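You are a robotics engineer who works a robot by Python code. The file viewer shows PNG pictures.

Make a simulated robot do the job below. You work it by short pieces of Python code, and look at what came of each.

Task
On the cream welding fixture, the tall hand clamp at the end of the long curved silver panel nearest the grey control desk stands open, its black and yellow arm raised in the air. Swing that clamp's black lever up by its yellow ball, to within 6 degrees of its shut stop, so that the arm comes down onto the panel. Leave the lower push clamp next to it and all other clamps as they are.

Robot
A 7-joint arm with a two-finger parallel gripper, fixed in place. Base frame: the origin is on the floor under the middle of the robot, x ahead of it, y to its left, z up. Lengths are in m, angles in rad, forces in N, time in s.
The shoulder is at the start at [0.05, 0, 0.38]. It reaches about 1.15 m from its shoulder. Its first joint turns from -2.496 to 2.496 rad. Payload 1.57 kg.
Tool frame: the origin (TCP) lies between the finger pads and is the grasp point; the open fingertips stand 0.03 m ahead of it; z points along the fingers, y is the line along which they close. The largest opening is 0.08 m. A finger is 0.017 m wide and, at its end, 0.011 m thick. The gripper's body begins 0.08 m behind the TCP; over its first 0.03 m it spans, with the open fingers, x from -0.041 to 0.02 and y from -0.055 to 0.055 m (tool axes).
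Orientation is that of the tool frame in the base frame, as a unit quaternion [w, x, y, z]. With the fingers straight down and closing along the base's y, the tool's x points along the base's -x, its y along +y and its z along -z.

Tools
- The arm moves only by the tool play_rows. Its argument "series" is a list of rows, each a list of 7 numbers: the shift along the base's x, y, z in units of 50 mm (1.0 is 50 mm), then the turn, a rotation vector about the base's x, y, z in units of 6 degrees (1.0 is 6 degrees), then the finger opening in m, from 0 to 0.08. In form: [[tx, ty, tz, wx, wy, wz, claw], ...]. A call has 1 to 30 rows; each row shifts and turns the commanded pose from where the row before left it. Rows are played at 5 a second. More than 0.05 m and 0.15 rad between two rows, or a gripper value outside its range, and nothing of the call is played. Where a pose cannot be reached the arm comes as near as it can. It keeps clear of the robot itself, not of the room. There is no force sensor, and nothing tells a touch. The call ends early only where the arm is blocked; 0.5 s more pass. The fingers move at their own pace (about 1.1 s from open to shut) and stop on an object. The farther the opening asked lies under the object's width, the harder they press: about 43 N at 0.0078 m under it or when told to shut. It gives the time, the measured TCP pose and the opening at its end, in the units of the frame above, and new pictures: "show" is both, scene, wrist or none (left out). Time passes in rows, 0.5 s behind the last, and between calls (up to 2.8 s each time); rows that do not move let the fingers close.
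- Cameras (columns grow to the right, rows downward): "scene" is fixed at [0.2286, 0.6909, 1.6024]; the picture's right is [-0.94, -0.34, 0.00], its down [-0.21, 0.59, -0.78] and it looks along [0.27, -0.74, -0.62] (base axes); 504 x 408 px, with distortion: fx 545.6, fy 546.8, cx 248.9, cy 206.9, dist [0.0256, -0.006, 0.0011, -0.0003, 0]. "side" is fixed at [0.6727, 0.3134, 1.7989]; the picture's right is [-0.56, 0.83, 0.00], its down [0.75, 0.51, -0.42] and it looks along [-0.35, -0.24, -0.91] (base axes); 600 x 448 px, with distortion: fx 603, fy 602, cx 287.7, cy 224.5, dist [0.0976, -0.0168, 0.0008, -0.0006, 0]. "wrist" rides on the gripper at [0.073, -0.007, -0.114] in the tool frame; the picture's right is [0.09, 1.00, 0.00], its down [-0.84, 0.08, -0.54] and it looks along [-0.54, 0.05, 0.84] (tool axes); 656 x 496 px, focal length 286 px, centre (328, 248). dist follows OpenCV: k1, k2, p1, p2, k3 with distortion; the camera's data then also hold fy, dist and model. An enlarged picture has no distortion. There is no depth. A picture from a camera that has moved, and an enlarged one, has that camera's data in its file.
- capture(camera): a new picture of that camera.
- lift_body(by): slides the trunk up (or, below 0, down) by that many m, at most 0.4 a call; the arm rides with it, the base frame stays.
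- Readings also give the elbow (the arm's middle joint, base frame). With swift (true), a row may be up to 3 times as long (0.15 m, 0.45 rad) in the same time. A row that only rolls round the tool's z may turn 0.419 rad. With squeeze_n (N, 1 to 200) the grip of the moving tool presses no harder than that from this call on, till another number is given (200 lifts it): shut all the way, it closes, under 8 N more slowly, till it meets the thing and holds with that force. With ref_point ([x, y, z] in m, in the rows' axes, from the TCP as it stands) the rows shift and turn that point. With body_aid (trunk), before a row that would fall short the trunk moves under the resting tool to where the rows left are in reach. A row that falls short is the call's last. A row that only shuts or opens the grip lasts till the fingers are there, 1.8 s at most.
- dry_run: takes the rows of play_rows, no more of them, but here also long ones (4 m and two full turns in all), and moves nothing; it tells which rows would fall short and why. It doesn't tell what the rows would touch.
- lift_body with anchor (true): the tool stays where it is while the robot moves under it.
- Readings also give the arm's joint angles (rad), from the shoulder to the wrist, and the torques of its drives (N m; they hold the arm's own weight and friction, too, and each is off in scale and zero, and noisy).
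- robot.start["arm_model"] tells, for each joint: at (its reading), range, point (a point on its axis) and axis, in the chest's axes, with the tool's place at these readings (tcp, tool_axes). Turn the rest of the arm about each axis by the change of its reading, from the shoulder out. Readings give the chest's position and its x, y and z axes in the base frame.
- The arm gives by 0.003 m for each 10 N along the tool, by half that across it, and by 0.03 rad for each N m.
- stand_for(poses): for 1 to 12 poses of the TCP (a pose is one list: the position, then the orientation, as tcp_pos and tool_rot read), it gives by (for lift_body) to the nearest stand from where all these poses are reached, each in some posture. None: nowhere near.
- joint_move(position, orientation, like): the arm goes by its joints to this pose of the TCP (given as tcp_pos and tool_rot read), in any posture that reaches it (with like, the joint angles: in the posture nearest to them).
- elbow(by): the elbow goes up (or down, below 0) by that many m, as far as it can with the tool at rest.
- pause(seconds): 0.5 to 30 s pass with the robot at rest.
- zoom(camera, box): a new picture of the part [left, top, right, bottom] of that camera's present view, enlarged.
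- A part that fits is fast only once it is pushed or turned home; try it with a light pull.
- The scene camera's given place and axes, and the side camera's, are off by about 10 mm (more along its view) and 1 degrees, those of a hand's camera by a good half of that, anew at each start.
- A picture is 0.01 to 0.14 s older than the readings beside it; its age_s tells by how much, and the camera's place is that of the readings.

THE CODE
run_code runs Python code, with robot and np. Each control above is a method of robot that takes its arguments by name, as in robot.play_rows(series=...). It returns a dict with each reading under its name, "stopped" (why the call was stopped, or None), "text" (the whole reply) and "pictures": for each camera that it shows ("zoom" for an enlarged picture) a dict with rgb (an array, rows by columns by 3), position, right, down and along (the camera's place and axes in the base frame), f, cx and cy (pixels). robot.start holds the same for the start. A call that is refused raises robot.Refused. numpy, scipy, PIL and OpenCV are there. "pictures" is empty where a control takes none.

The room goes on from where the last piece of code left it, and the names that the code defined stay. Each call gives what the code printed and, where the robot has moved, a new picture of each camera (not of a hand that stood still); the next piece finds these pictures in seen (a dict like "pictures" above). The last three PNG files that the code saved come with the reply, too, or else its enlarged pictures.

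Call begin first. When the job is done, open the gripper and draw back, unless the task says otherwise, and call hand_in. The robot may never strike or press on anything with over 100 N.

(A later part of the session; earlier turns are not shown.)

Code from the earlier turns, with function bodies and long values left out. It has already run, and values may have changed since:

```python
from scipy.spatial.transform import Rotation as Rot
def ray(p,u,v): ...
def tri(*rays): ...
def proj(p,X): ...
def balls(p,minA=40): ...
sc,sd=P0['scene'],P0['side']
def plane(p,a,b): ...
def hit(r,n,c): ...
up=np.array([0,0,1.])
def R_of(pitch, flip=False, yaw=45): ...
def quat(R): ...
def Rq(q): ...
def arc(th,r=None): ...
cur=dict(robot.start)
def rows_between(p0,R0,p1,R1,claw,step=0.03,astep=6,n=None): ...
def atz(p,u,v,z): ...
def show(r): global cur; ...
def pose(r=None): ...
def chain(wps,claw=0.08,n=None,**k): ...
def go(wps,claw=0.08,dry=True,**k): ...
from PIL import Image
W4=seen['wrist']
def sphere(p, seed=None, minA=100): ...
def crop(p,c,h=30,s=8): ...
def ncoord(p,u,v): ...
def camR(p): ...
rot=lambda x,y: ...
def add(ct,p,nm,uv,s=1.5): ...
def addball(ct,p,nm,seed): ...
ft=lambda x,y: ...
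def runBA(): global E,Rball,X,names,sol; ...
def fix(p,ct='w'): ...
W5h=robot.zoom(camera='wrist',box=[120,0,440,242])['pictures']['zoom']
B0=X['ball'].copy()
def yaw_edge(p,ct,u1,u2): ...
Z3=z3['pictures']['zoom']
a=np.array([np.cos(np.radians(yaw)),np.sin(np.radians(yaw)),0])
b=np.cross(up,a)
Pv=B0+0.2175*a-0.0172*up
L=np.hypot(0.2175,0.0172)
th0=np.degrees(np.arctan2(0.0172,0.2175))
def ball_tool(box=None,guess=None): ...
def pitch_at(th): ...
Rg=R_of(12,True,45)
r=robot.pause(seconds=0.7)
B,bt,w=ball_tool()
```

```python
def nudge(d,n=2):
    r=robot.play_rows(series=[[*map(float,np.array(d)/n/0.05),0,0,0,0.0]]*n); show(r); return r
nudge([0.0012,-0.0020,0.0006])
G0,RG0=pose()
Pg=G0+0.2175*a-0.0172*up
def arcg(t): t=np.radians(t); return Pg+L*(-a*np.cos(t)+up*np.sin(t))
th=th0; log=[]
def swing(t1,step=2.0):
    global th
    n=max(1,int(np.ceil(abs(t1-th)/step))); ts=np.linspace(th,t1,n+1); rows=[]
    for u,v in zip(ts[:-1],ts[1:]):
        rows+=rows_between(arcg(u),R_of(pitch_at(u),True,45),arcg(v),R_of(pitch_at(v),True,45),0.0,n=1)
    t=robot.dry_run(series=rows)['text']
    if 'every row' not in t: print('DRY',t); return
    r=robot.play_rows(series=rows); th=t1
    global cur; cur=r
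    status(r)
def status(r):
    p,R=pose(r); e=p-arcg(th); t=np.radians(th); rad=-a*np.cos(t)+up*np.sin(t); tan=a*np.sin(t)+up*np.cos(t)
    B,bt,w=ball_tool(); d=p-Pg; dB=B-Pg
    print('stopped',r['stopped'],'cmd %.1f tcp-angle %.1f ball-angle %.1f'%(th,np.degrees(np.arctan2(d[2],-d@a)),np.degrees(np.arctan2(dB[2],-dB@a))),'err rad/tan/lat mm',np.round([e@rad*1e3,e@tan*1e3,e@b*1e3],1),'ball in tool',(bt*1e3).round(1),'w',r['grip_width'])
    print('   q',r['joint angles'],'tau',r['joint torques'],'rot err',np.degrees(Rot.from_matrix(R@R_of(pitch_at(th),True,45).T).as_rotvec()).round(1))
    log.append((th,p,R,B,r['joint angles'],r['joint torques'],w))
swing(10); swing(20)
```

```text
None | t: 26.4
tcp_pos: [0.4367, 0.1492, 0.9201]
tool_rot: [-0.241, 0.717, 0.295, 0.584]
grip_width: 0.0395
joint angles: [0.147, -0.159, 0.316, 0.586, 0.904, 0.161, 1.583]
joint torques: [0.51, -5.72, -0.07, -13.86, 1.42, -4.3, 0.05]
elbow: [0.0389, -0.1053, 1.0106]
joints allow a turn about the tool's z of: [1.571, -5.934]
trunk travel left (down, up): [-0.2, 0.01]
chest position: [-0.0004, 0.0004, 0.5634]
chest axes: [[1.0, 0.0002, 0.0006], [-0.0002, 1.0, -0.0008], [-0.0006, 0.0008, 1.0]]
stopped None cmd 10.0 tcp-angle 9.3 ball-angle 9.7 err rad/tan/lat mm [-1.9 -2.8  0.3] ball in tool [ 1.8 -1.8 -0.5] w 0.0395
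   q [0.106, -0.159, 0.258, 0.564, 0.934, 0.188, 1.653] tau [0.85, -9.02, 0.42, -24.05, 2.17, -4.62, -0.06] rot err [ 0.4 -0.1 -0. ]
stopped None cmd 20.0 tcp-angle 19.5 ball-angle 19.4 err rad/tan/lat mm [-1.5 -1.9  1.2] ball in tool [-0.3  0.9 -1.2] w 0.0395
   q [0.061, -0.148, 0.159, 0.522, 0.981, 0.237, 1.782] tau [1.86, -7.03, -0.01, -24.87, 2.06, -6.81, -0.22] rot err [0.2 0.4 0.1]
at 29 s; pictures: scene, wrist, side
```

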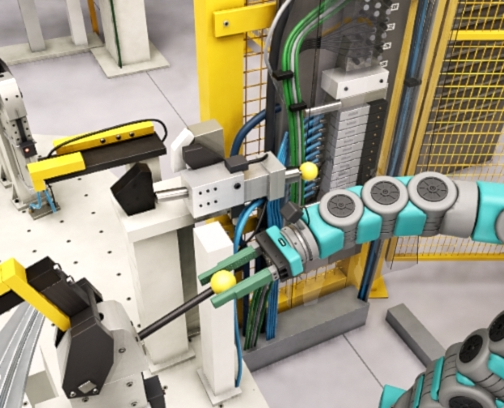

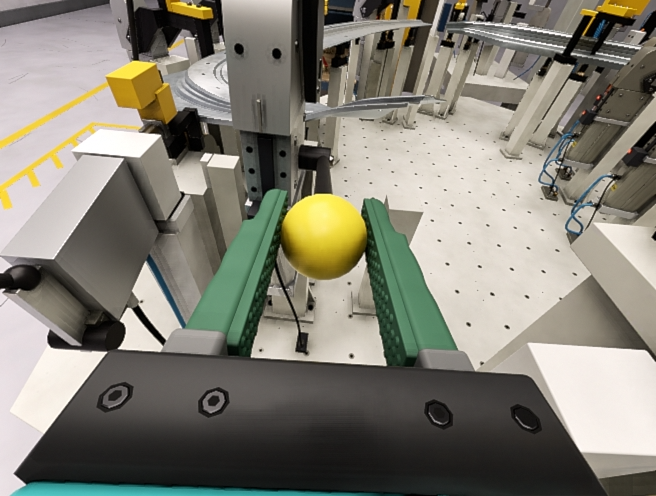

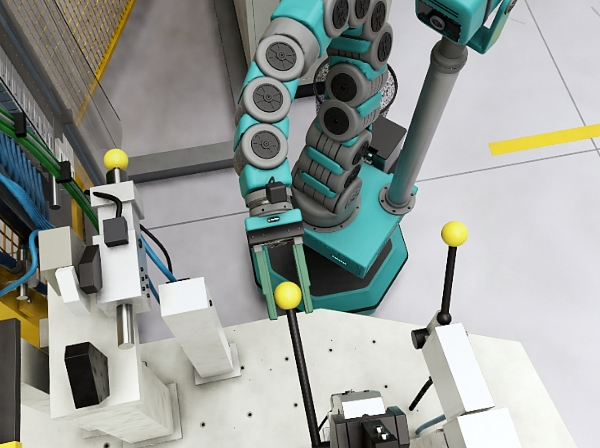

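```python
AM=robot.start['arm_model']; q0=np.array(AM['at']); PT=np.array(AM['point']); AX=np.array(AM['axis'])
def fk(q):
    R=np.eye(3); t=np.zeros(3); pts=[];axs=[]
    for i in range(7):
        pts.append(R@PT[i]+t); axs.append(R@AX[i])
        Ri=Rot.from_rotvec(AX[i]*(q[i]-q0[i])).as_matrix(); t=t+R@(PT[i]-Ri@PT[i]); R=R@Ri
    return R@np.array(AM['tcp'])+t,np.array(pts),np.array(axs)
def Jv(q):
    p,pts,axs=fk(q); return np.cross(axs,p-pts).T
free=[([0.04,-0.016,0.037,0.33,-0.077,0.623,-0.059],[-0.12,-8.23,-1.08,-4.82,-0.11,-0.1,0.0]),
([-0.183,-0.166,0.152,0.384,-0.031,0.426,-0.318],[-0.17,-1.85,-1.79,-5.12,0.34,-0.62,-0.03]),
([0.241,-0.157,0.051,0.387,0.466,0.461,0.902],[-0.44,-1.68,0.27,-5.1,0.93,-0.75,-0.01]),
([0.415,-0.176,0.101,0.438,0.67,0.431,1.403],[-0.05,-1.53,0.12,-5.65,1.49,-0.46,0.06]),
([0.546,-0.197,0.244,0.534,0.878,0.353,1.78],[-0.02,-1.91,-1.86,-6.72,1.75,-0.1,0.03]),
([-0.044,-0.138,0.169,0.489,1.187,0.208,1.662],[-0.21,-4.01,-1.15,-6.28,1.17,0.46,-0.01]),
([0.248,-0.154,0.459,0.614,0.848,0.12,1.45],[0.42,-4.41,-0.36,-4.49,0.63,0.0,-0.02]),
([0.138,-0.161,0.316,0.588,0.906,0.159,1.581],[0.28,-4.33,-0.3,-5.18,0.81,0.03,-0.04])]
tg=np.array([0,-4.3,-0.7,-5.7,1.0,0.2,0])
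def force(q,tau):
    J=Jv(q); F=np.linalg.lstsq(J.T,np.array(tau)-tg,rcond=None)[0]; return F,(J.T@F-(np.array(tau)-tg))
for t,p,R,B,q,tau,w in log:
    F,e=force(q,tau); print(t,(fk(q)[0]+np.array(cur['chest position'])-p).round(3),F.round(1),e.round(1))
_st=status
def status(r):
    _st(r); t=np.radians(th); rad=-a*np.cos(t)+up*np.sin(t); tan=a*np.sin(t)+up*np.cos(t)
    F,e=force(r['joint angles'],r['joint torques']); print('   F rad/tan/lat',np.round([F@rad,F@tan,F@b],1),'resid',np.abs(e).max().round(1))
swing(32); swing(45)
```

```text
10 [-0.12   0.035  0.047] [ 2.8 -6.1  9.3] [1.3 0.5 1.6 0.3 0.6 0.3 0.1]
20 [-0.097  0.042  0.026] [ 6.  -6.1  8.9] [1.2 0.5 1.6 0.2 0.6 0.5 0.2]
stopped None cmd 32.0 tcp-angle 31.4 ball-angle 31.4 err rad/tan/lat mm [-1.  -2.2  1.5] ball in tool [-0.3  0.   0.6] w 0.0395
   q [0.033, -0.127, 0.075, 0.471, 1.023, 0.278, 1.915] tau [1.7, -4.53, 1.72, -16.95, 1.87, -6.58, -0.25] rot err [ 0.3  0.2 -0.1]
   F rad/tan/lat [ 2.3  5.1 -7.3] resid 1.2
stopped None cmd 45.0 tcp-angle 44.6 ball-angle 44.7 err rad/tan/lat mm [-1.8 -1.6  2.2] ball in tool [ 0.8  0.8 -0.4] w 0.0395
   q [0.038, -0.094, 0.005, 0.412, 1.054, 0.316, 2.059] tau [3.05, -4.05, 1.77, -14.96, 1.48, -8.36, 0.16] rot err [0.3 0.1 0.1]
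   F rad/tan/lat [ 3.7  4.  -9.5] resid 1.6
at 32 s; pictures: scene, wrist, side
```

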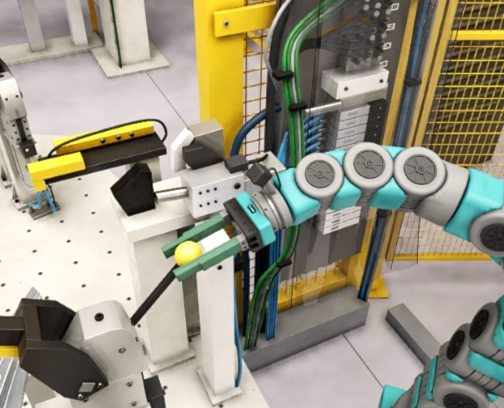

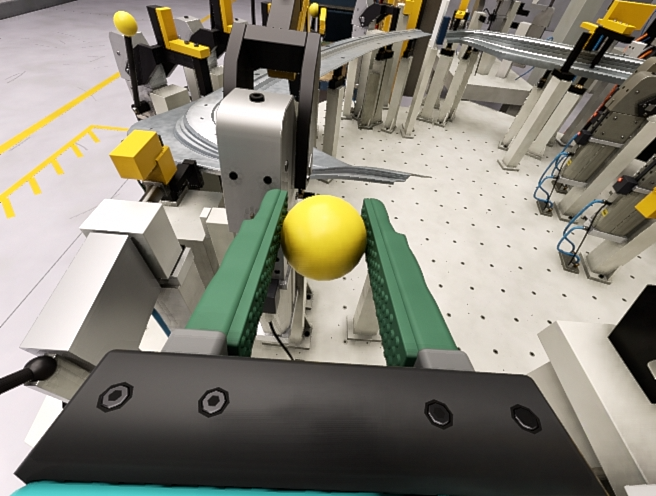

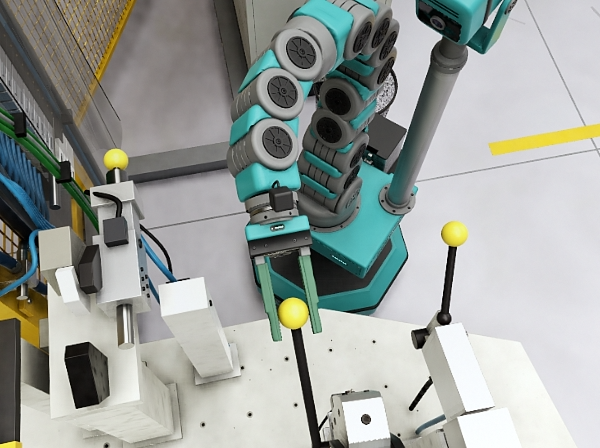

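```python
def shift(d):
    global Pg,cur
    Pg=Pg+d; r=robot.play_rows(series=[[*map(float,np.array(d)/0.05),0,0,0,0.0]]); cur=r
shift(0.0015*b)
swing(57); swing(69); swing(80)
```

```text
stopped None cmd 57.0 tcp-angle 56.8 ball-angle 56.7 err rad/tan/lat mm [-1.5 -0.6  0.5] ball in tool [-0.5 -1.7  0.1] w 0.0395
   q [0.051, -0.059, -0.044, 0.354, 1.072, 0.339, 2.19] tau [0.17, -4.52, 2.4, -8.36, 1.56, -3.42, -0.13] rot err [ 0.4  0.1 -0. ]
   F rad/tan/lat [ 2.   1.4 -3.4] resid 1.5
stopped None cmd 69.0 tcp-angle 69.2 ball-angle 68.8 err rad/tan/lat mm [-1.1  0.8 -0. ] ball in tool [-1.  -1.2 -0.8] w 0.0395
   q [0.079, -0.017, -0.087, 0.291, 1.075, 0.36, 2.332] tau [-0.21, -2.69, 1.39, -5.78, 1.09, -3.58, -0.27] rot err [0.3 0.3 0.3]
   F rad/tan/lat [ 0.7  1.6 -3.3] resid 1.8
stopped None cmd 80.0 tcp-angle 77.3 ball-angle 76.9 err rad/tan/lat mm [ -0.7 -10.2   0.3] ball in tool [-1.6 -2.2 -0.8] w 0.0396
   q [0.101, 0.016, -0.113, 0.244, 1.065, 0.37, 2.428] tau [-1.01, -0.6, 6.26, -30.39, 4.43, -22.47, -0.05] rot err [-0.1 -0.2  0.2]
   F rad/tan/lat [ 13.4  37.1 -11.3] resid 2.8
at 37 s; pictures: scene, wrist, side
```

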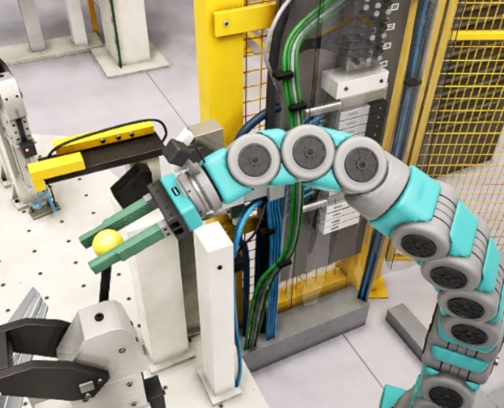

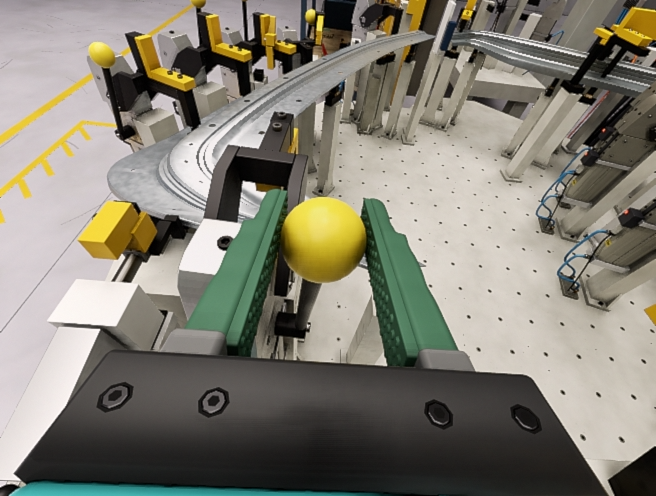

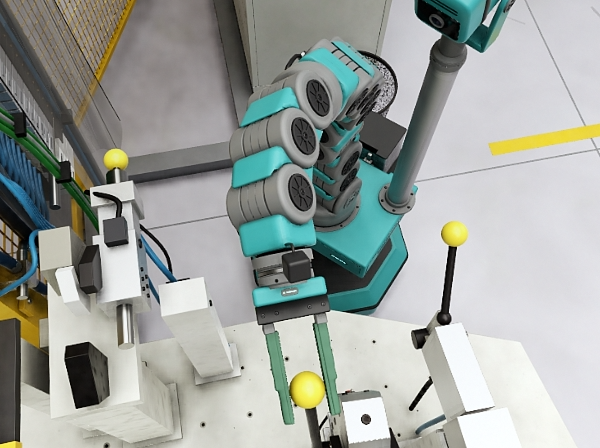

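```python
S80=robot.zoom(camera='scene',box=[0,220,200,408])['pictures']['zoom']
W80=robot.zoom(camera='wrist',box=[170,80,390,250])['pictures']['zoom']
D80=robot.zoom(camera='side',box=[240,320,420,448])['pictures']['zoom']
```

```text
at 37 s; pictures: 147_zoom.png, 148_zoom.png, 149_zoom.png
```

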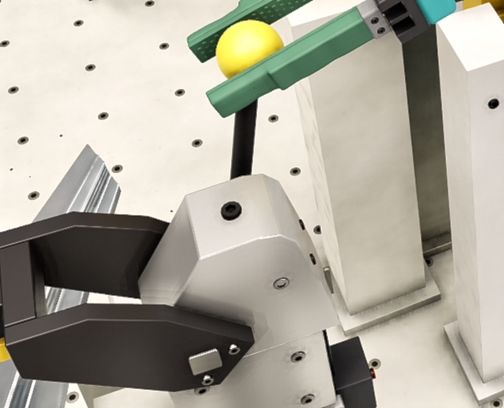

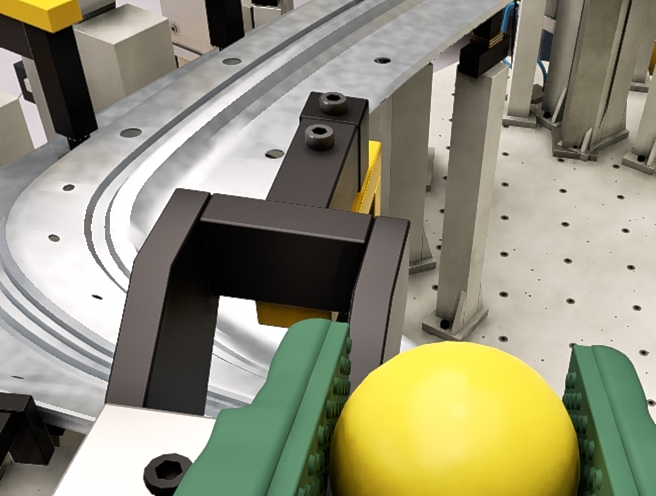

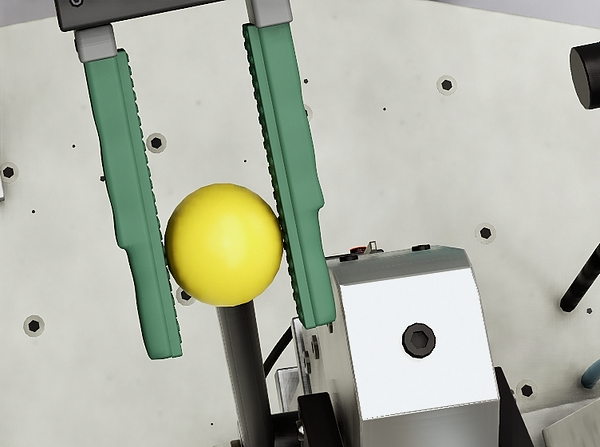

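```python
def side_pt(p,u,v,bb=0.1035):
    P=hit(ray(fix(p,'sc'),u,v),b,b@B0+bb); return np.array([(P-Pv)@a,P[2]])
S80b=robot.zoom(camera='scene',box=[0,315,130,408])['pictures']['zoom']
print('open screws',side_pt(Z3,105,344),side_pt(Z3,171,352),'sq',side_pt(Z3,157,330,0.106),'corner top rear',side_pt(Z3,301,124),'top front',side_pt(Z3,213,147))
print('now screws',side_pt(S80,208,380),side_pt(S80,234,349),'sq',side_pt(S80,205,362,0.106),'corner',side_pt(S80,4,326),side_pt(S80,13,378), side_pt(S80,48,314))
ang=lambda v:np.degrees(np.arctan2(v[1],v[0]))
print(ang(side_pt(Z3,105,344)-side_pt(Z3,171,352)),ang(side_pt(S80,208,380)-side_pt(S80,234,349)))
print(ang(side_pt(Z3,301,124)-side_pt(Z3,157,330,0.106)),ang(side_pt(S80,4,326)-side_pt(S80,205,362,0.106)))
print([ (l[0]) for l in log])
ims=[Image.fromarray(l[6]['rgb']).crop((140,0,400,260)).resize((390,390),Image.LANCZOS) for l in log[-4:]]
M=Image.new('RGB',(1560,390)); [M.paste(im,(390*i,0)) for i,im in enumerate(ims)]; M.save('seq.png')
Image.fromarray(S80b['rgb']).save('s80b.png')
```

```text
open screws [0.03506646 0.97941975] [0.0139678  0.96122788] sq [0.01611899 0.981021  ] corner top rear [-0.0502809   1.06754681] top front [-0.01947009  1.06954627]
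now screws [0.01750668 0.95903607] [-0.0012084   0.98014143] sq [0.01584099 0.98049835] corner [0.10287159 1.06139389] [0.11016032 1.01779051] [0.08169164 1.06022138]
40.76884920176222 -48.435126260072956
127.50262457135291 42.90767105227772
[10, 20, 32, 45, 57, 69, 80]
at 37 s; pictures: seq.png, s80b.png
```

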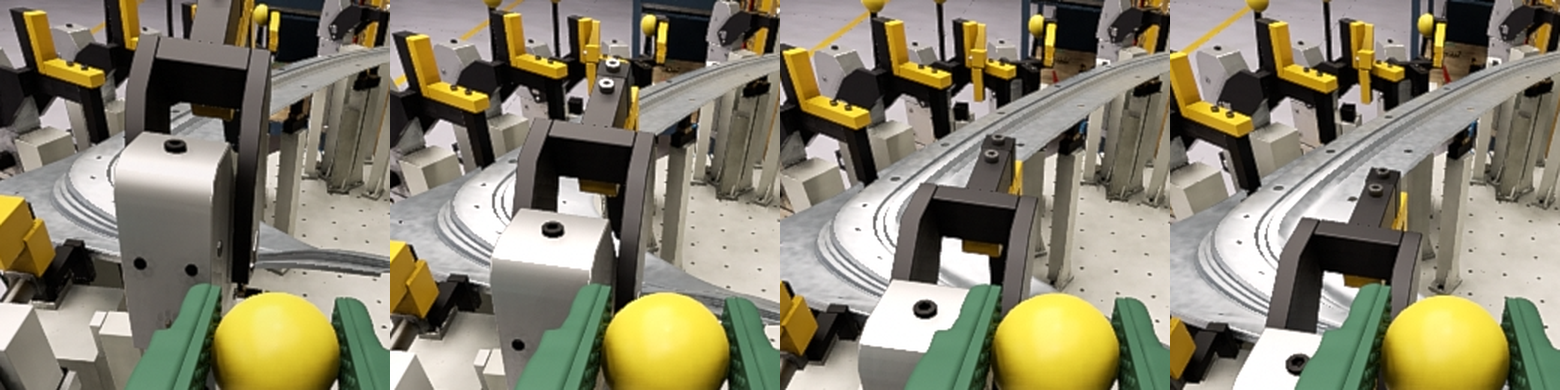

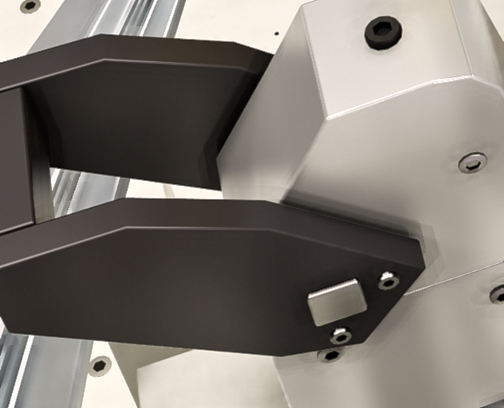

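```python
bb1=(X['b1']-B0)@b
def arm_pt(p,u,v,bb=bb1):
    P=hit(ray(fix(p),u,v),b,b@B0+bb); return np.array([(P-Pv)@a,P[2]])
Ax=np.array([0.016,0.981]); v0=np.array([(X['b1']-Pv)@a,X['b1'][2]])-Ax; rb=np.linalg.norm(v0); print(v0,rb,ang(v0))
def arm_angle(p,u,v,pt=X['b1']):
    o,d=ray(fix(p),u,v); v0=np.array([(pt-Pv)@a,pt[2]])-Ax; bb=(pt-Pv)@b; best=None
    for f in np.arange(-10,120,0.1):
        c,s=np.cos(np.radians(-f)),np.sin(np.radians(-f)); w=Ax+np.array([c*v0[0]-s*v0[1],s*v0[0]+c*v0[1]])
        P=Pv+w[0]*a+bb*b; P[2]=w[1]; e=np.linalg.norm(np.cross(P-o,d))
        if best is None or e<best[1]: best=(round(f,1),e)
    return best
for l,uv in zip(log[-3:],[(140+223/1.5,64/1.5),(140+217/1.5,141/1.5),(140+213/1.5,175/1.5)]): print(l[0],arm_angle(l[6],*uv))
print('zoom',arm_angle(W80,333,100))
for l,uv in zip(log[-4:],[(140+135/1.5,34/1.5),(140+(533-390)/1.5,120/1.5),(140+(921-780)/1.5,182/1.5),(140+(1303-1170)/1.5,219/1.5)]): print('yoke',l[0],arm_angle(l[6],*uv,pt=X['yL']))
for e in [((7,262),(122,230)),((0,291),(11,332)),((122,230),(270,229)),((11,332),(278,356))]:
    print(ang(side_pt(S80b,*e[0])-side_pt(S80b,*e[1])))
for e in [((301,124),(317,187)),((213,147),(301,124)),((317,187),(273,266)),((213,147),(85,312))]:
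    print('open',ang(side_pt(Z3,*e[0])-side_pt(Z3,*e[1])))
```

```text
[-0.06888456  0.16299761] 0.1769556531121289 112.90944658075414
57 (np.float64(74.7), np.float64(0.0023472801492004118))
69 (np.float64(85.6), np.float64(0.0022570482246342103))
80 (np.float64(88.9), np.float64(0.002336331170556271))
zoom (np.float64(87.7), np.float64(0.0022348965369899244))
yoke 45 (np.float64(52.5), np.float64(0.001473921257112647))
yoke 57 (np.float64(70.3), np.float64(0.004121236320229529))
yoke 69 (np.float64(80.9), np.float64(0.0006071521366351247))
yoke 80 (np.float64(84.6), np.float64(0.0018887430793737008))
3.0820941999496405
96.40743118250805
28.452591880835715
39.344728323893456
open 88.40177736844076
open 3.7129734174674986
open 119.91947907803765
open 130.24057445171837
at 37 s; pictures: none, as the robot has not moved
```

```python
def lever_side():
    q=fix(sd,'sd'); u=proj(q,arc(min(th,125)))
    box=[int(u[0]-50),int(min(u[1]+37,447)-74),int(u[0]+50),int(min(u[1]+37,447))]
    z=robot.zoom(camera='side',box=box)['pictures']['zoom']; zq=fix(z,'sd')
    dd,al=sphere(zq,proj(zq,arc(th)),500)
    ts=np.arange(0,140,0.02); e=[np.linalg.norm(np.cross(arc(t)-zq['position'],dd)) for t in ts]; i=np.argmin(e)
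    return round(ts[i],2),round(e[i]*1e3,1)
def lever_scene():
    q=fix(sc,'sc'); u=proj(q,arc(th))
    z=robot.zoom(camera='scene',box=[int(max(0,u[0]-45)),int(u[1]-36),int(max(0,u[0]-45))+90,int(u[1]+36)])['pictures']['zoom']; zq=fix(z,'sc')
    dd,al=sphere(zq,proj(zq,arc(th)),500)
    ts=np.arange(0,140,0.02); e=[np.linalg.norm(np.cross(arc(t)-zq['position'],dd)) for t in ts]; i=np.argmin(e)
    return round(ts[i],2),round(e[i]*1e3,1)
print('now',lever_side())
swing(78,step=1); print(lever_side())
swing(80,step=1); print(lever_side())
swing(81,step=0.5); print(lever_side())
```

```text
now (np.float64(76.58), np.float64(0.5))
stopped None cmd 78.0 tcp-angle 77.3 ball-angle 76.7 err rad/tan/lat mm [-0.4 -2.8  0.3] ball in tool [-2.5 -0.5 -1. ] w 0.0394
   q [0.098, 0.012, -0.112, 0.25, 1.066, 0.368, 2.421] tau [-0.63, -2.95, 4.23, -19.59, 2.85, -11.33, 0.08] rot err [-0.  -0.2  0.1]
   F rad/tan/lat [ 7.  19.1 -6.2] resid 1.8
(np.float64(76.58), np.float64(0.5))
stopped None cmd 80.0 tcp-angle 77.4 ball-angle 76.7 err rad/tan/lat mm [ -0.6 -10.1   0.3] ball in tool [-2.6 -0.5 -1.1] w 0.0397
   q [0.099, 0.016, -0.113, 0.246, 1.065, 0.368, 2.426] tau [-0.7, 1.16, 4.46, -27.65, 4.35, -21.85, 0.08] rot err [ 0.1 -0.3  0.1]
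   F rad/tan/lat [ 11.5  36.  -11.1] resid 3.3
(np.float64(76.56), np.float64(0.6))
stopped None cmd 81.0 tcp-angle 78.0 ball-angle 76.8 err rad/tan/lat mm [ -0.3 -11.2   1. ] ball in tool [-3.4 -0.8 -3.6] w 0.0399
   q [0.101, 0.019, -0.117, 0.241, 1.063, 0.37, 2.436] tau [-1.61, 6.97, 2.45, -23.04, 4.04, -20.66, 0.09] rot err [-0.1 -0.3  0.1]
   F rad/tan/lat [  8.5  37.  -10.8] resid 3.3
(np.float64(76.62), np.float64(0.6))
at 39 s; pictures: scene, wrist, side, 155_zoom.png, 159_zoom.png, 163_zoom.png
```

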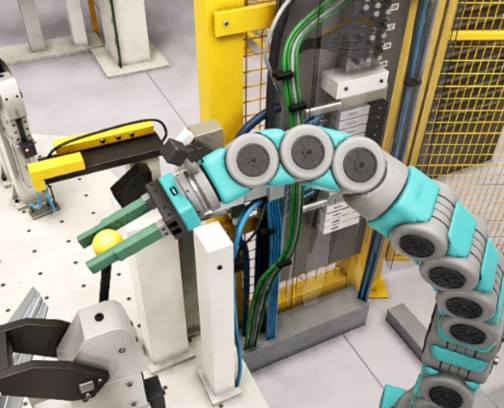

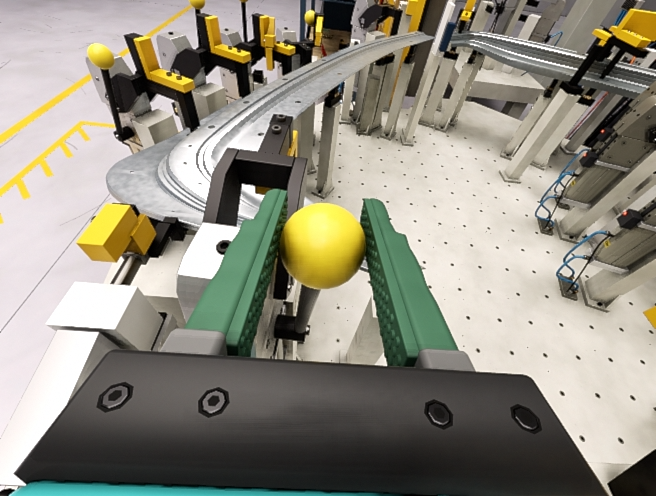

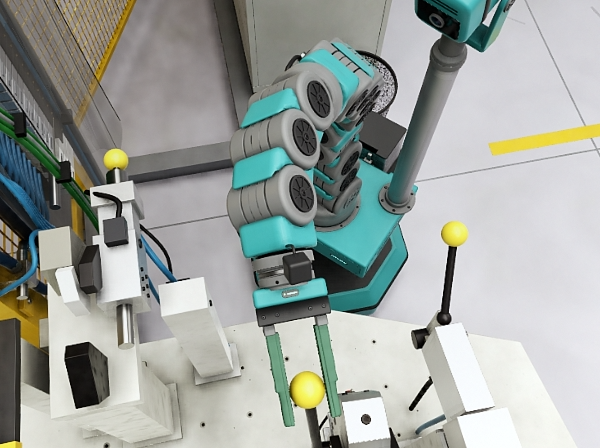

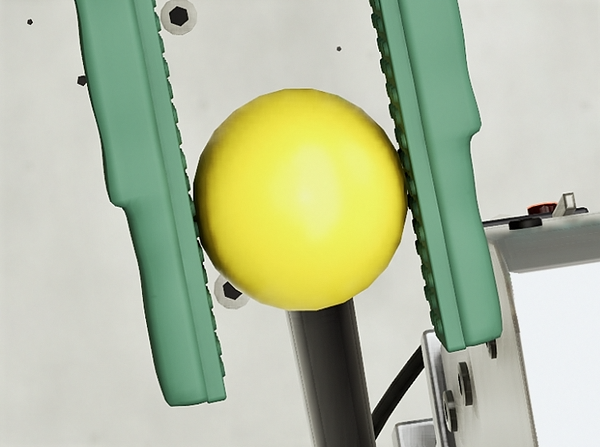

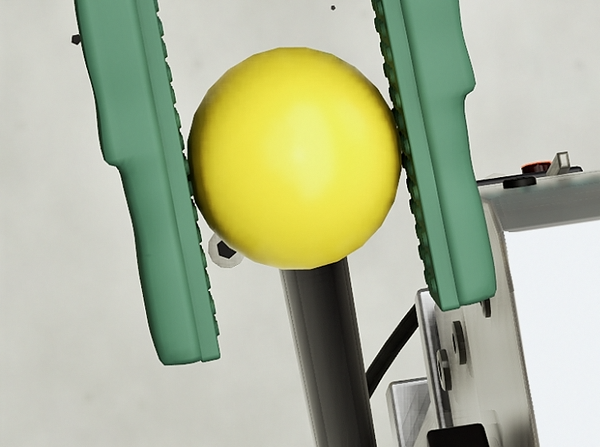

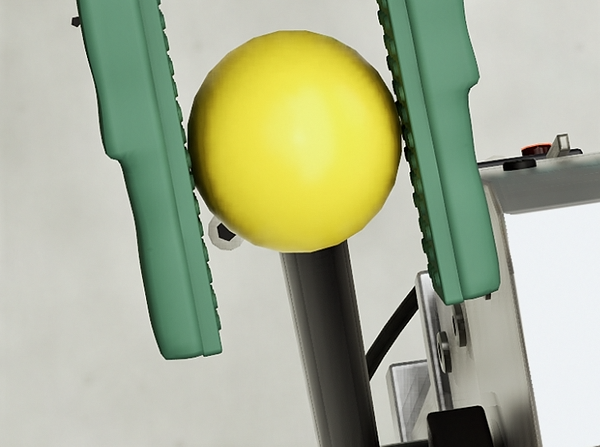

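```python
swing(77.6,step=1)
r=robot.play_rows(series=[[0,0,0,0,0,0,0.08]]*3); show(r)
print(lever_side())
p,R=pose()
r=go([(p-0.06*R[:,2]+0.01*up,R)],step=0.012)
th=76.6; print(lever_side(),lever_scene())
```

```text
stopped None cmd 77.6 tcp-angle 77.6 ball-angle 76.6 err rad/tan/lat mm [ 0.4 -0.   1.3] ball in tool [-2.7 -1.  -2.9] w 0.0396
   q [0.096, 0.014, -0.112, 0.248, 1.066, 0.367, 2.421] tau [0.9, -0.11, 2.65, -3.11, 0.64, -4.12, 0.16] rot err [ 0.1 -0.4  0.1]
   F rad/tan/lat [ 0.3  0.7 -5.9] resid 2.3
None | t: 42.1
tcp_pos: [0.5653, 0.2627, 1.1149]
tool_rot: [-0.225, 0.747, 0.309, 0.543]
grip_width: 0.0798
joint angles: [0.099, 0.014, -0.112, 0.246, 1.063, 0.368, 2.428]
joint torques: [0.4, -8.66, 4.08, -4.21, 1.04, -0.74, 0.07]
elbow: [0.1755, 0.05, 1.1009]
joints allow a turn about the tool's z of: [0.524, -5.76]
trunk travel left (down, up): [-0.2, 0.01]
chest position: [0.0011, 0.0006, 0.5637]
chest axes: [[1.0, 0.0, -0.0006], [0.0, 1.0, -0.0015], [0.0006, 0.0015, 1.0]]
(np.float64(76.24), np.float64(0.5))
None | t: 43.8
tcp_pos: [0.5254, 0.2233, 1.1457]
tool_rot: [-0.225, 0.747, 0.309, 0.543]
grip_width: 0.0798
joint angles: [0.15, -0.009, -0.07, 0.243, 1.023, 0.408, 2.443]
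joint torques: [0.15, -7.47, 3.33, -4.62, 1.18, -0.68, 0.06]
elbow: [0.1433, 0.029, 1.1121]
joints allow a turn about the tool's z of: [0.524, -5.76]
trunk travel left (down, up): [-0.2, 0.01]
chest position: [0.0011, 0.0006, 0.5637]
chest axes: [[1.0, 0.0, -0.0005], [0.0, 1.0, -0.0014], [0.0005, 0.0014, 1.0]]
(np.float64(76.24), np.float64(0.5)) (np.float64(75.86), np.float64(4.4))
at 44 s; pictures: scene, wrist, side, 169_zoom.png, 172_zoom.png, 173_zoom.png
```

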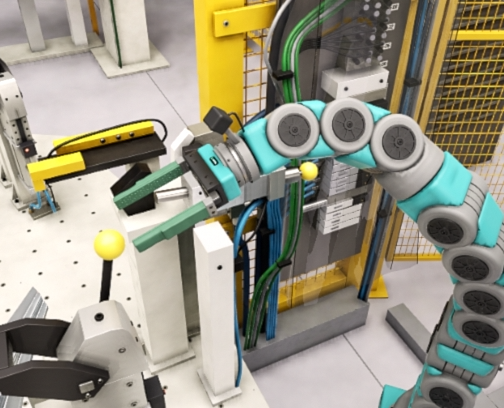

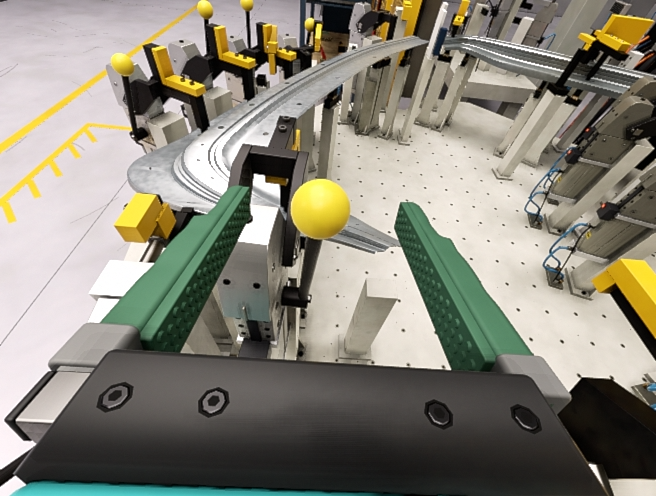

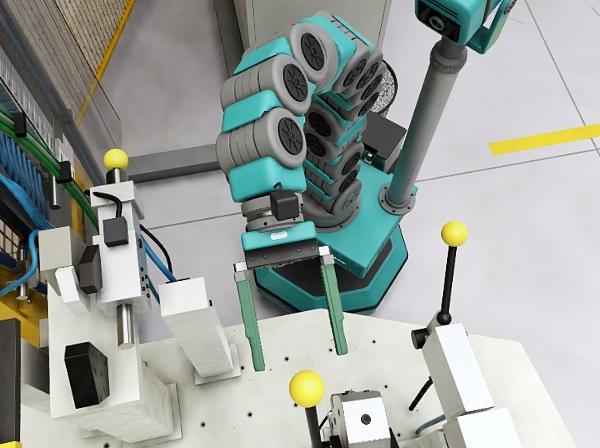

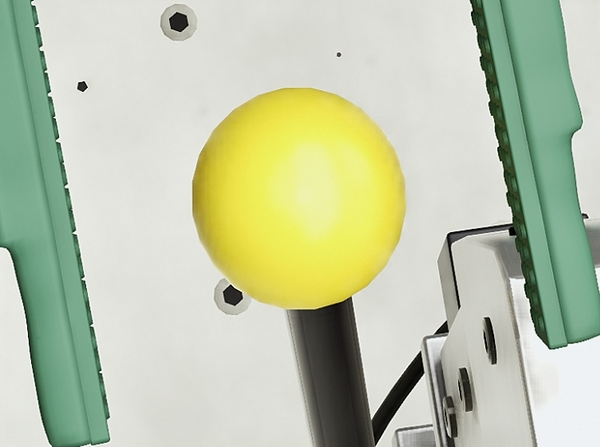

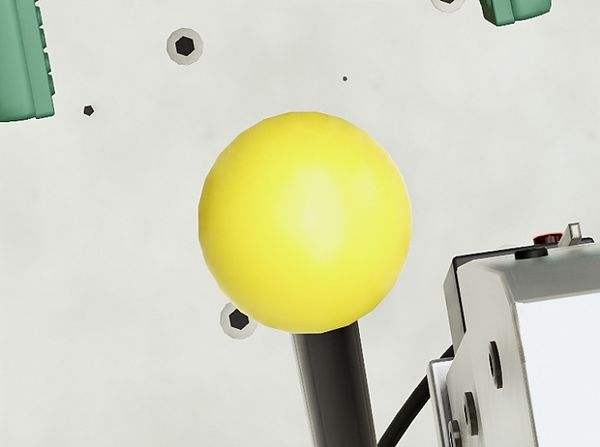

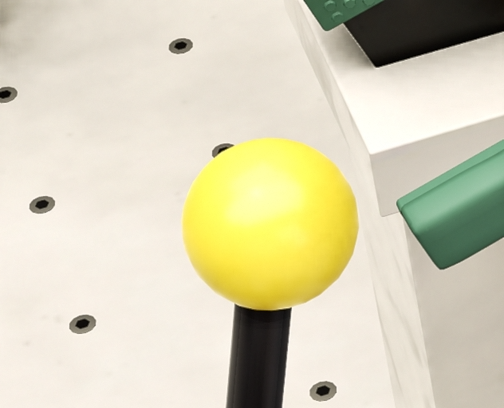

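```python
W6=seen['wrist']
fs,fd=fix(sc,'sc'),fix(sd,'sd')
for nm,u1,u2 in [('beige',(204,130),(55,248)),('white',(184,131),(64,269)),('blackblock',(141,165),(78,346)),('switch',(236,161),(115,231)),('dark',(194,146),(90,262)),('arm',(158,133),(19,320))]:
    P,e=tri(ray(fs,*u1),ray(fd,*u2)); print(nm,P.round(3),np.round(e,3))
for tgt,Rt in [([0.66,0.17,1.16],R_of(0,True,50)),([0.68,0.18,1.16],R_of(0,True,60)),([0.70,0.22,1.15],R_of(0,True,55))]:
    print(robot.dry_run(series=chain([(np.array([0.56,0.17,1.17]),R_of(8,True,45)),(np.array(tgt),Rt)]))['text'])
W6z=robot.zoom(camera='wrist',box=[90,0,350,196])['pictures']['zoom']
```

```text
beige [ 0.58  -0.113  1.062] [0.002 0.002]
white [ 0.599 -0.072  1.081] [0.004 0.004]
blackblock [ 0.661 -0.014  1.031] [0.004 0.004]
switch [ 0.51  -0.086  1.025] [0. 0.]
dark [ 0.574 -0.059  1.064] [0.006 0.006]
arm [ 0.671 -0.096  1.044] [0.002 0.002]
every row is in reach
every row is in reach
every row is in reach
at 44 s; pictures: scene, wrist, side, 178_zoom.png
```

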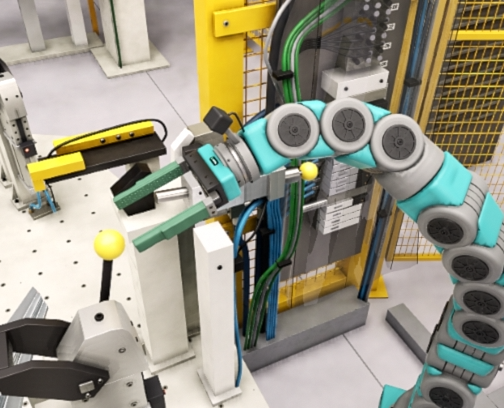

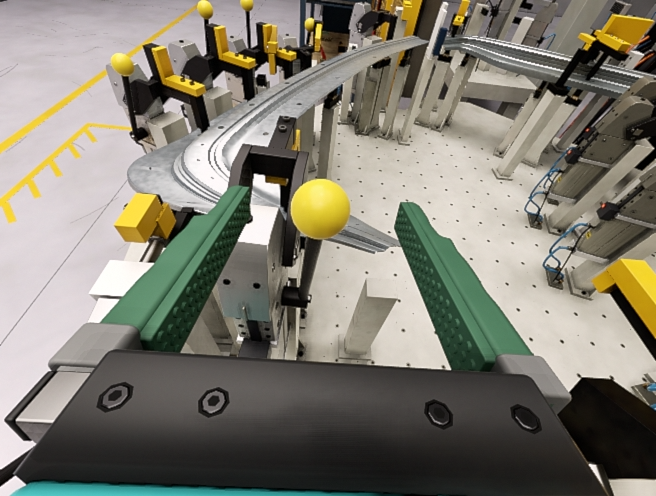

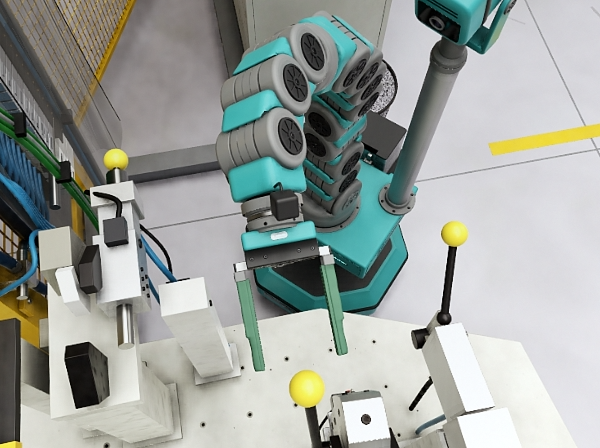

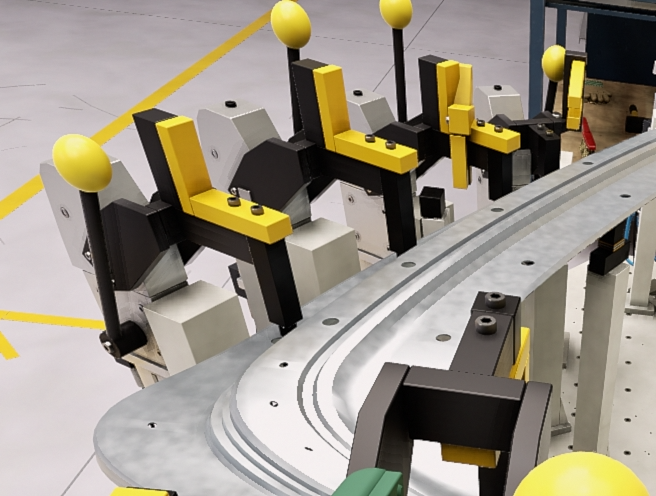

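```python
r=go([(np.array([0.515,0.205,1.185]),R_of(10,True,45)),(np.array([0.60,0.17,1.19]),R_of(5,True,48)),(np.array([0.72,0.22,1.17]),R_of(0,True,55))],step=0.02,astep=3)
```

```text
None | t: 47.4
tcp_pos: [0.7181, 0.2199, 1.1679]
tool_rot: [-0.327, 0.629, 0.326, 0.626]
grip_width: 0.0798
joint angles: [-0.019, 0.227, 0.033, 0.038, 1.119, 0.393, 2.384]
joint torques: [-0.39, -17.26, 0.61, -5.72, 1.4, -0.54, 0.06]
elbow: [0.3844, -0.0131, 1.0223]
joints allow a turn about the tool's z of: [0.524, -5.585]
trunk travel left (down, up): [-0.2, 0.01]
chest position: [0.0012, 0.0012, 0.5644]
chest axes: [[1.0, 0.0, -0.0021], [0.0, 1.0, -0.0011], [0.0021, 0.0011, 1.0]]
at 47 s; pictures: scene, wrist, side
```

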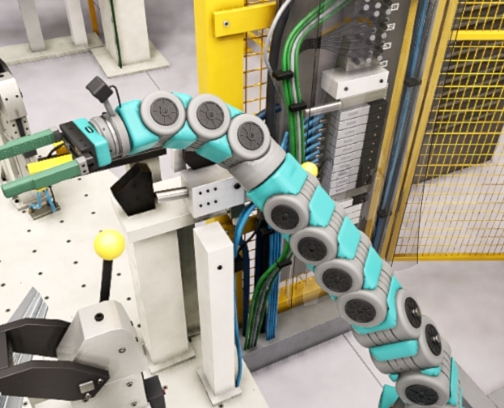

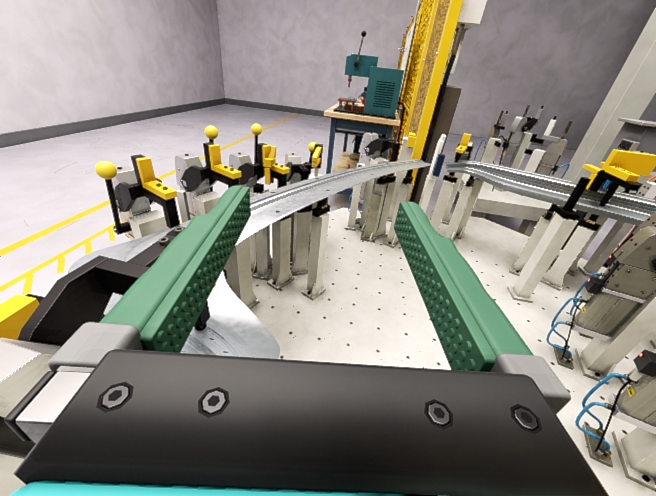

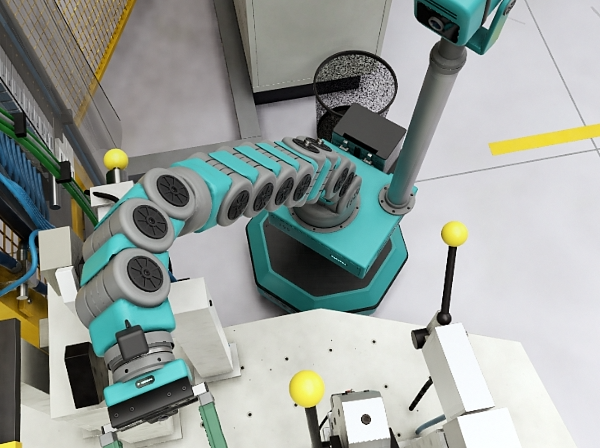

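```python
r=robot.play_rows(series=[[0,0,0,0,0,0,0.004]]*2); show(r)
r=robot.pause(seconds=0.6); cur=r
W7=robot.capture(camera='wrist')['pictures']['wrist']
W7z=robot.zoom(camera='wrist',box=[20,200,260,381])['pictures']['zoom']
W7f=robot.zoom(camera='wrist',box=[150,270,260,353])['pictures']['zoom']
W7o=robot.zoom(camera='wrist',box=[80,110,280,261])['pictures']['zoom']
```

```text
None | t: 50.0
tcp_pos: [0.7177, 0.2198, 1.1682]
tool_rot: [-0.329, 0.629, 0.326, 0.625]
grip_width: 0.0043
joint angles: [-0.021, 0.227, 0.035, 0.037, 1.117, 0.394, 2.391]
joint torques: [-0.25, -16.2, -0.03, -4.17, 1.29, -0.63, 0.06]
elbow: [0.3844, -0.0131, 1.0223]
joints allow a turn about the tool's z of: [0.524, -5.585]
trunk travel left (down, up): [-0.2, 0.01]
chest position: [0.0012, 0.0012, 0.5643]
chest axes: [[1.0, 0.0, -0.0021], [0.0, 1.0, -0.0011], [0.0021, 0.0011, 1.0]]
at 51 s; pictures: scene, wrist, side, 186_zoom.png, 187_zoom.png, 188_zoom.png
```

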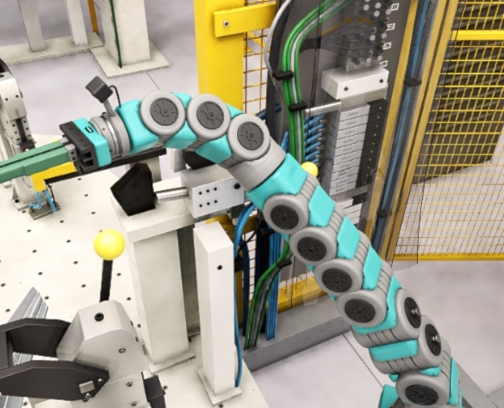

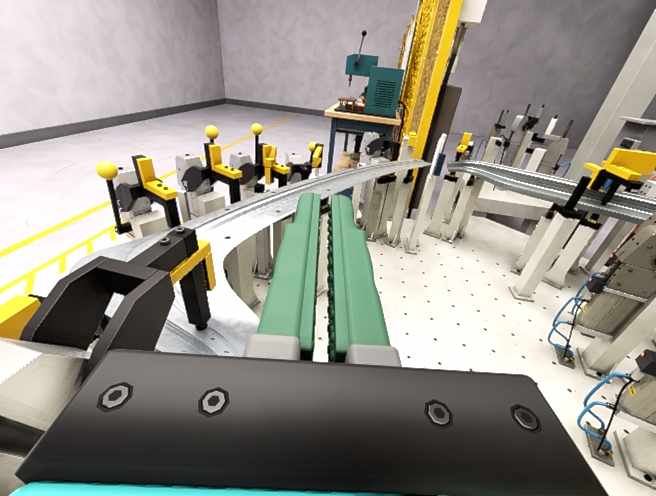

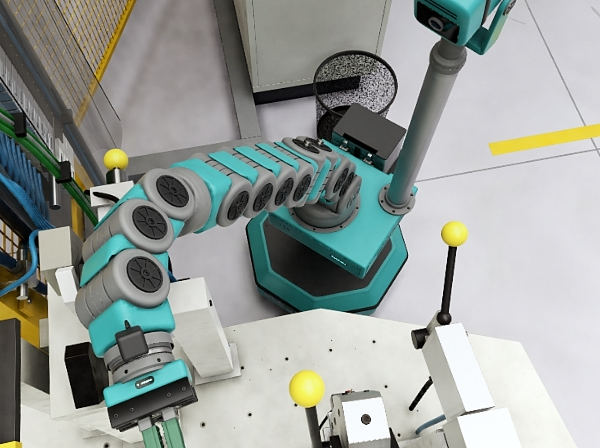

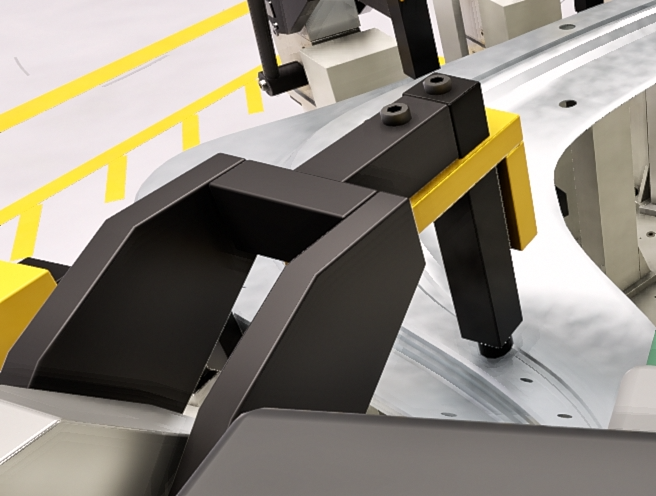

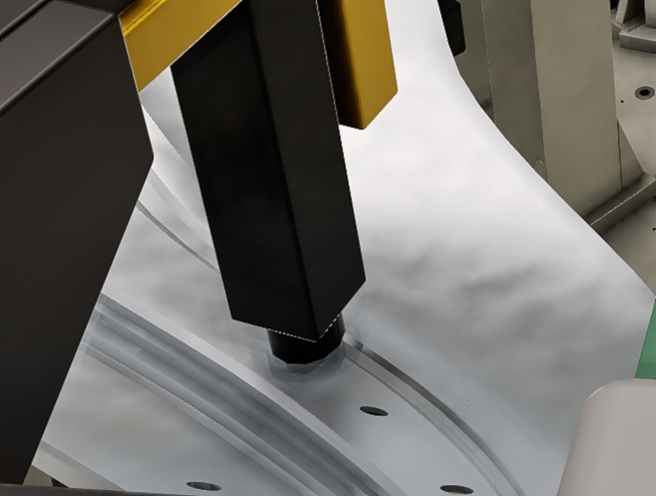

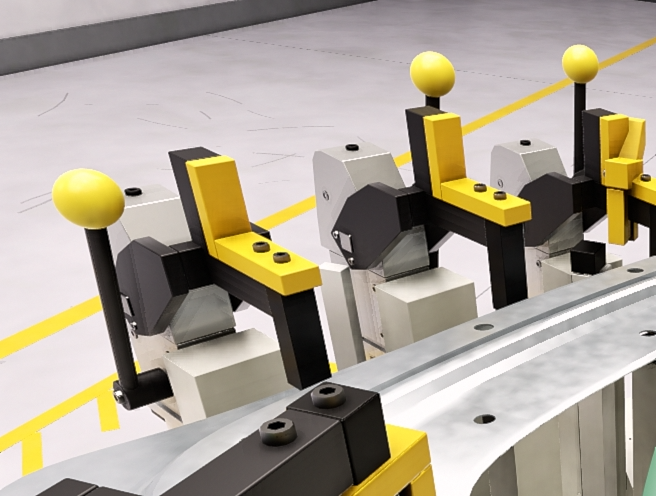

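```python
def tilt(p,u1,u2,ct='w'):
    n,c=plane(fix(p,ct),u1,u2); d=np.cross(n,b); return round((np.degrees(np.arctan2(d@up,d@a))+45)%90-45,1)
print('finger',tilt(W7f,(172,66),(231,318)),tilt(W7f,(246,0),(316,341)),tilt(W7f,(317,0),(365,279)))
print('bar',tilt(W7z,(345,181),(480,84)),tilt(W7z,(416,212),(519,116)),'yoke',tilt(W7z,(318,274),(408,197)),tilt(W7z,(135,201),(218,153)))
print('open post (W5h)',tilt(W5h,(312,43),(310,283)),tilt(W5h,(247,39),(259,280)))
print('tall post verticals', tilt(W4,(479,277),(455,340)))
b1n,e=tri(ray(fix(W7z),436,81),ray(fix(W6z),494,298),ray(fix(W80),333,100)); print(b1n,e,(b1n-Pv)@a,b1n[2], 'rot',ang(v0)-ang(np.array([(b1n-Pv)@a,b1n[2]])-Ax), np.linalg.norm(np.array([(b1n-Pv)@a,b1n[2]])-Ax),rb)
Image.fromarray(W7f['rgb']).crop((230,280,410,430)).resize((1080,900),Image.BICUBIC).point(lambda v:min(255,int(255*(v/255)**0.7))).save('pad.png')
```

```text
finger -0.5 -0.1 -0.4
bar -0.7 2.8 yoke 1.1 -0.7
open post (W5h) -2.8 0.5
tall post verticals -20.2
[0.6897626  0.46414677 1.05345019] [0.0018114379149109063, 0.001112912419418183, 0.0007040730904332161] 0.18225756708905883 1.0534501932059488 rot 89.36328033106487 0.18135768279825423 0.1769556531121289
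at 51 s; pictures: pad.png
```

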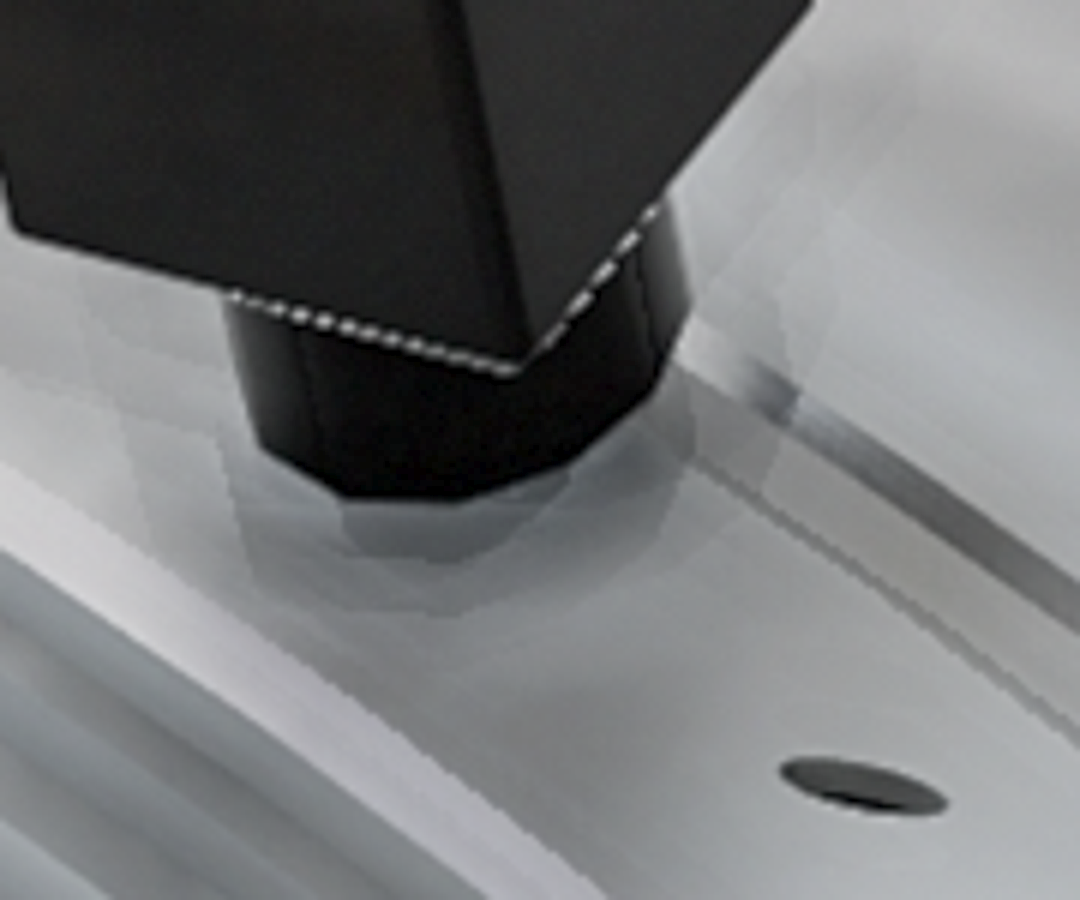

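```python
r=go([(np.array([0.62,0.18,1.16]),R_of(0,True,48)),(np.array([0.585,0.17,1.075]),R_of(0,True,44))],claw=0.004,step=0.015,astep=2)
W8=robot.capture(camera='wrist')['pictures']['wrist']
bp=b1n.copy(); n_,c_=b,b@b1n
Pp=hit(ray(fix(W7f),303,345),n_,c_); print('pad approx',Pp,(Pp-Pv)@a)
u=proj(fix(W8),Pp); print(u)
W8f=robot.zoom(camera='wrist',box=[int(u[0]-45),int(u[1]-50),int(u[0]+65),int(u[1]+33)])['pictures']['zoom']
W8z=robot.zoom(camera='wrist',box=[20,110,320,337])['pictures']['zoom']
```

```text
None | t: 54.1
tcp_pos: [0.5868, 0.1703, 1.0752]
tool_rot: [-0.264, 0.655, 0.264, 0.657]
grip_width: 0.0043
joint angles: [-0.131, -0.03, 0.159, 0.405, 1.204, 0.208, 1.632]
joint torques: [0.18, -9.3, -1.36, -5.11, 1.05, -0.25, 0.01]
elbow: [0.1713, -0.0596, 1.0677]
joints allow a turn about the tool's z of: [1.396, -6.109]
trunk travel left (down, up): [-0.2, 0.01]
chest position: [-0.0002, 0.0001, 0.5639]
chest axes: [[1.0, 0.0, -0.0006], [0.0, 1.0, -0.0009], [0.0006, 0.0009, 1.0]]
pad approx [0.69023426 0.46455968 0.8855072 ] 0.18288443249355257
[226.49874986 243.92184209]
at 54 s; pictures: scene, wrist, side, 193_zoom.png, 194_zoom.png
```

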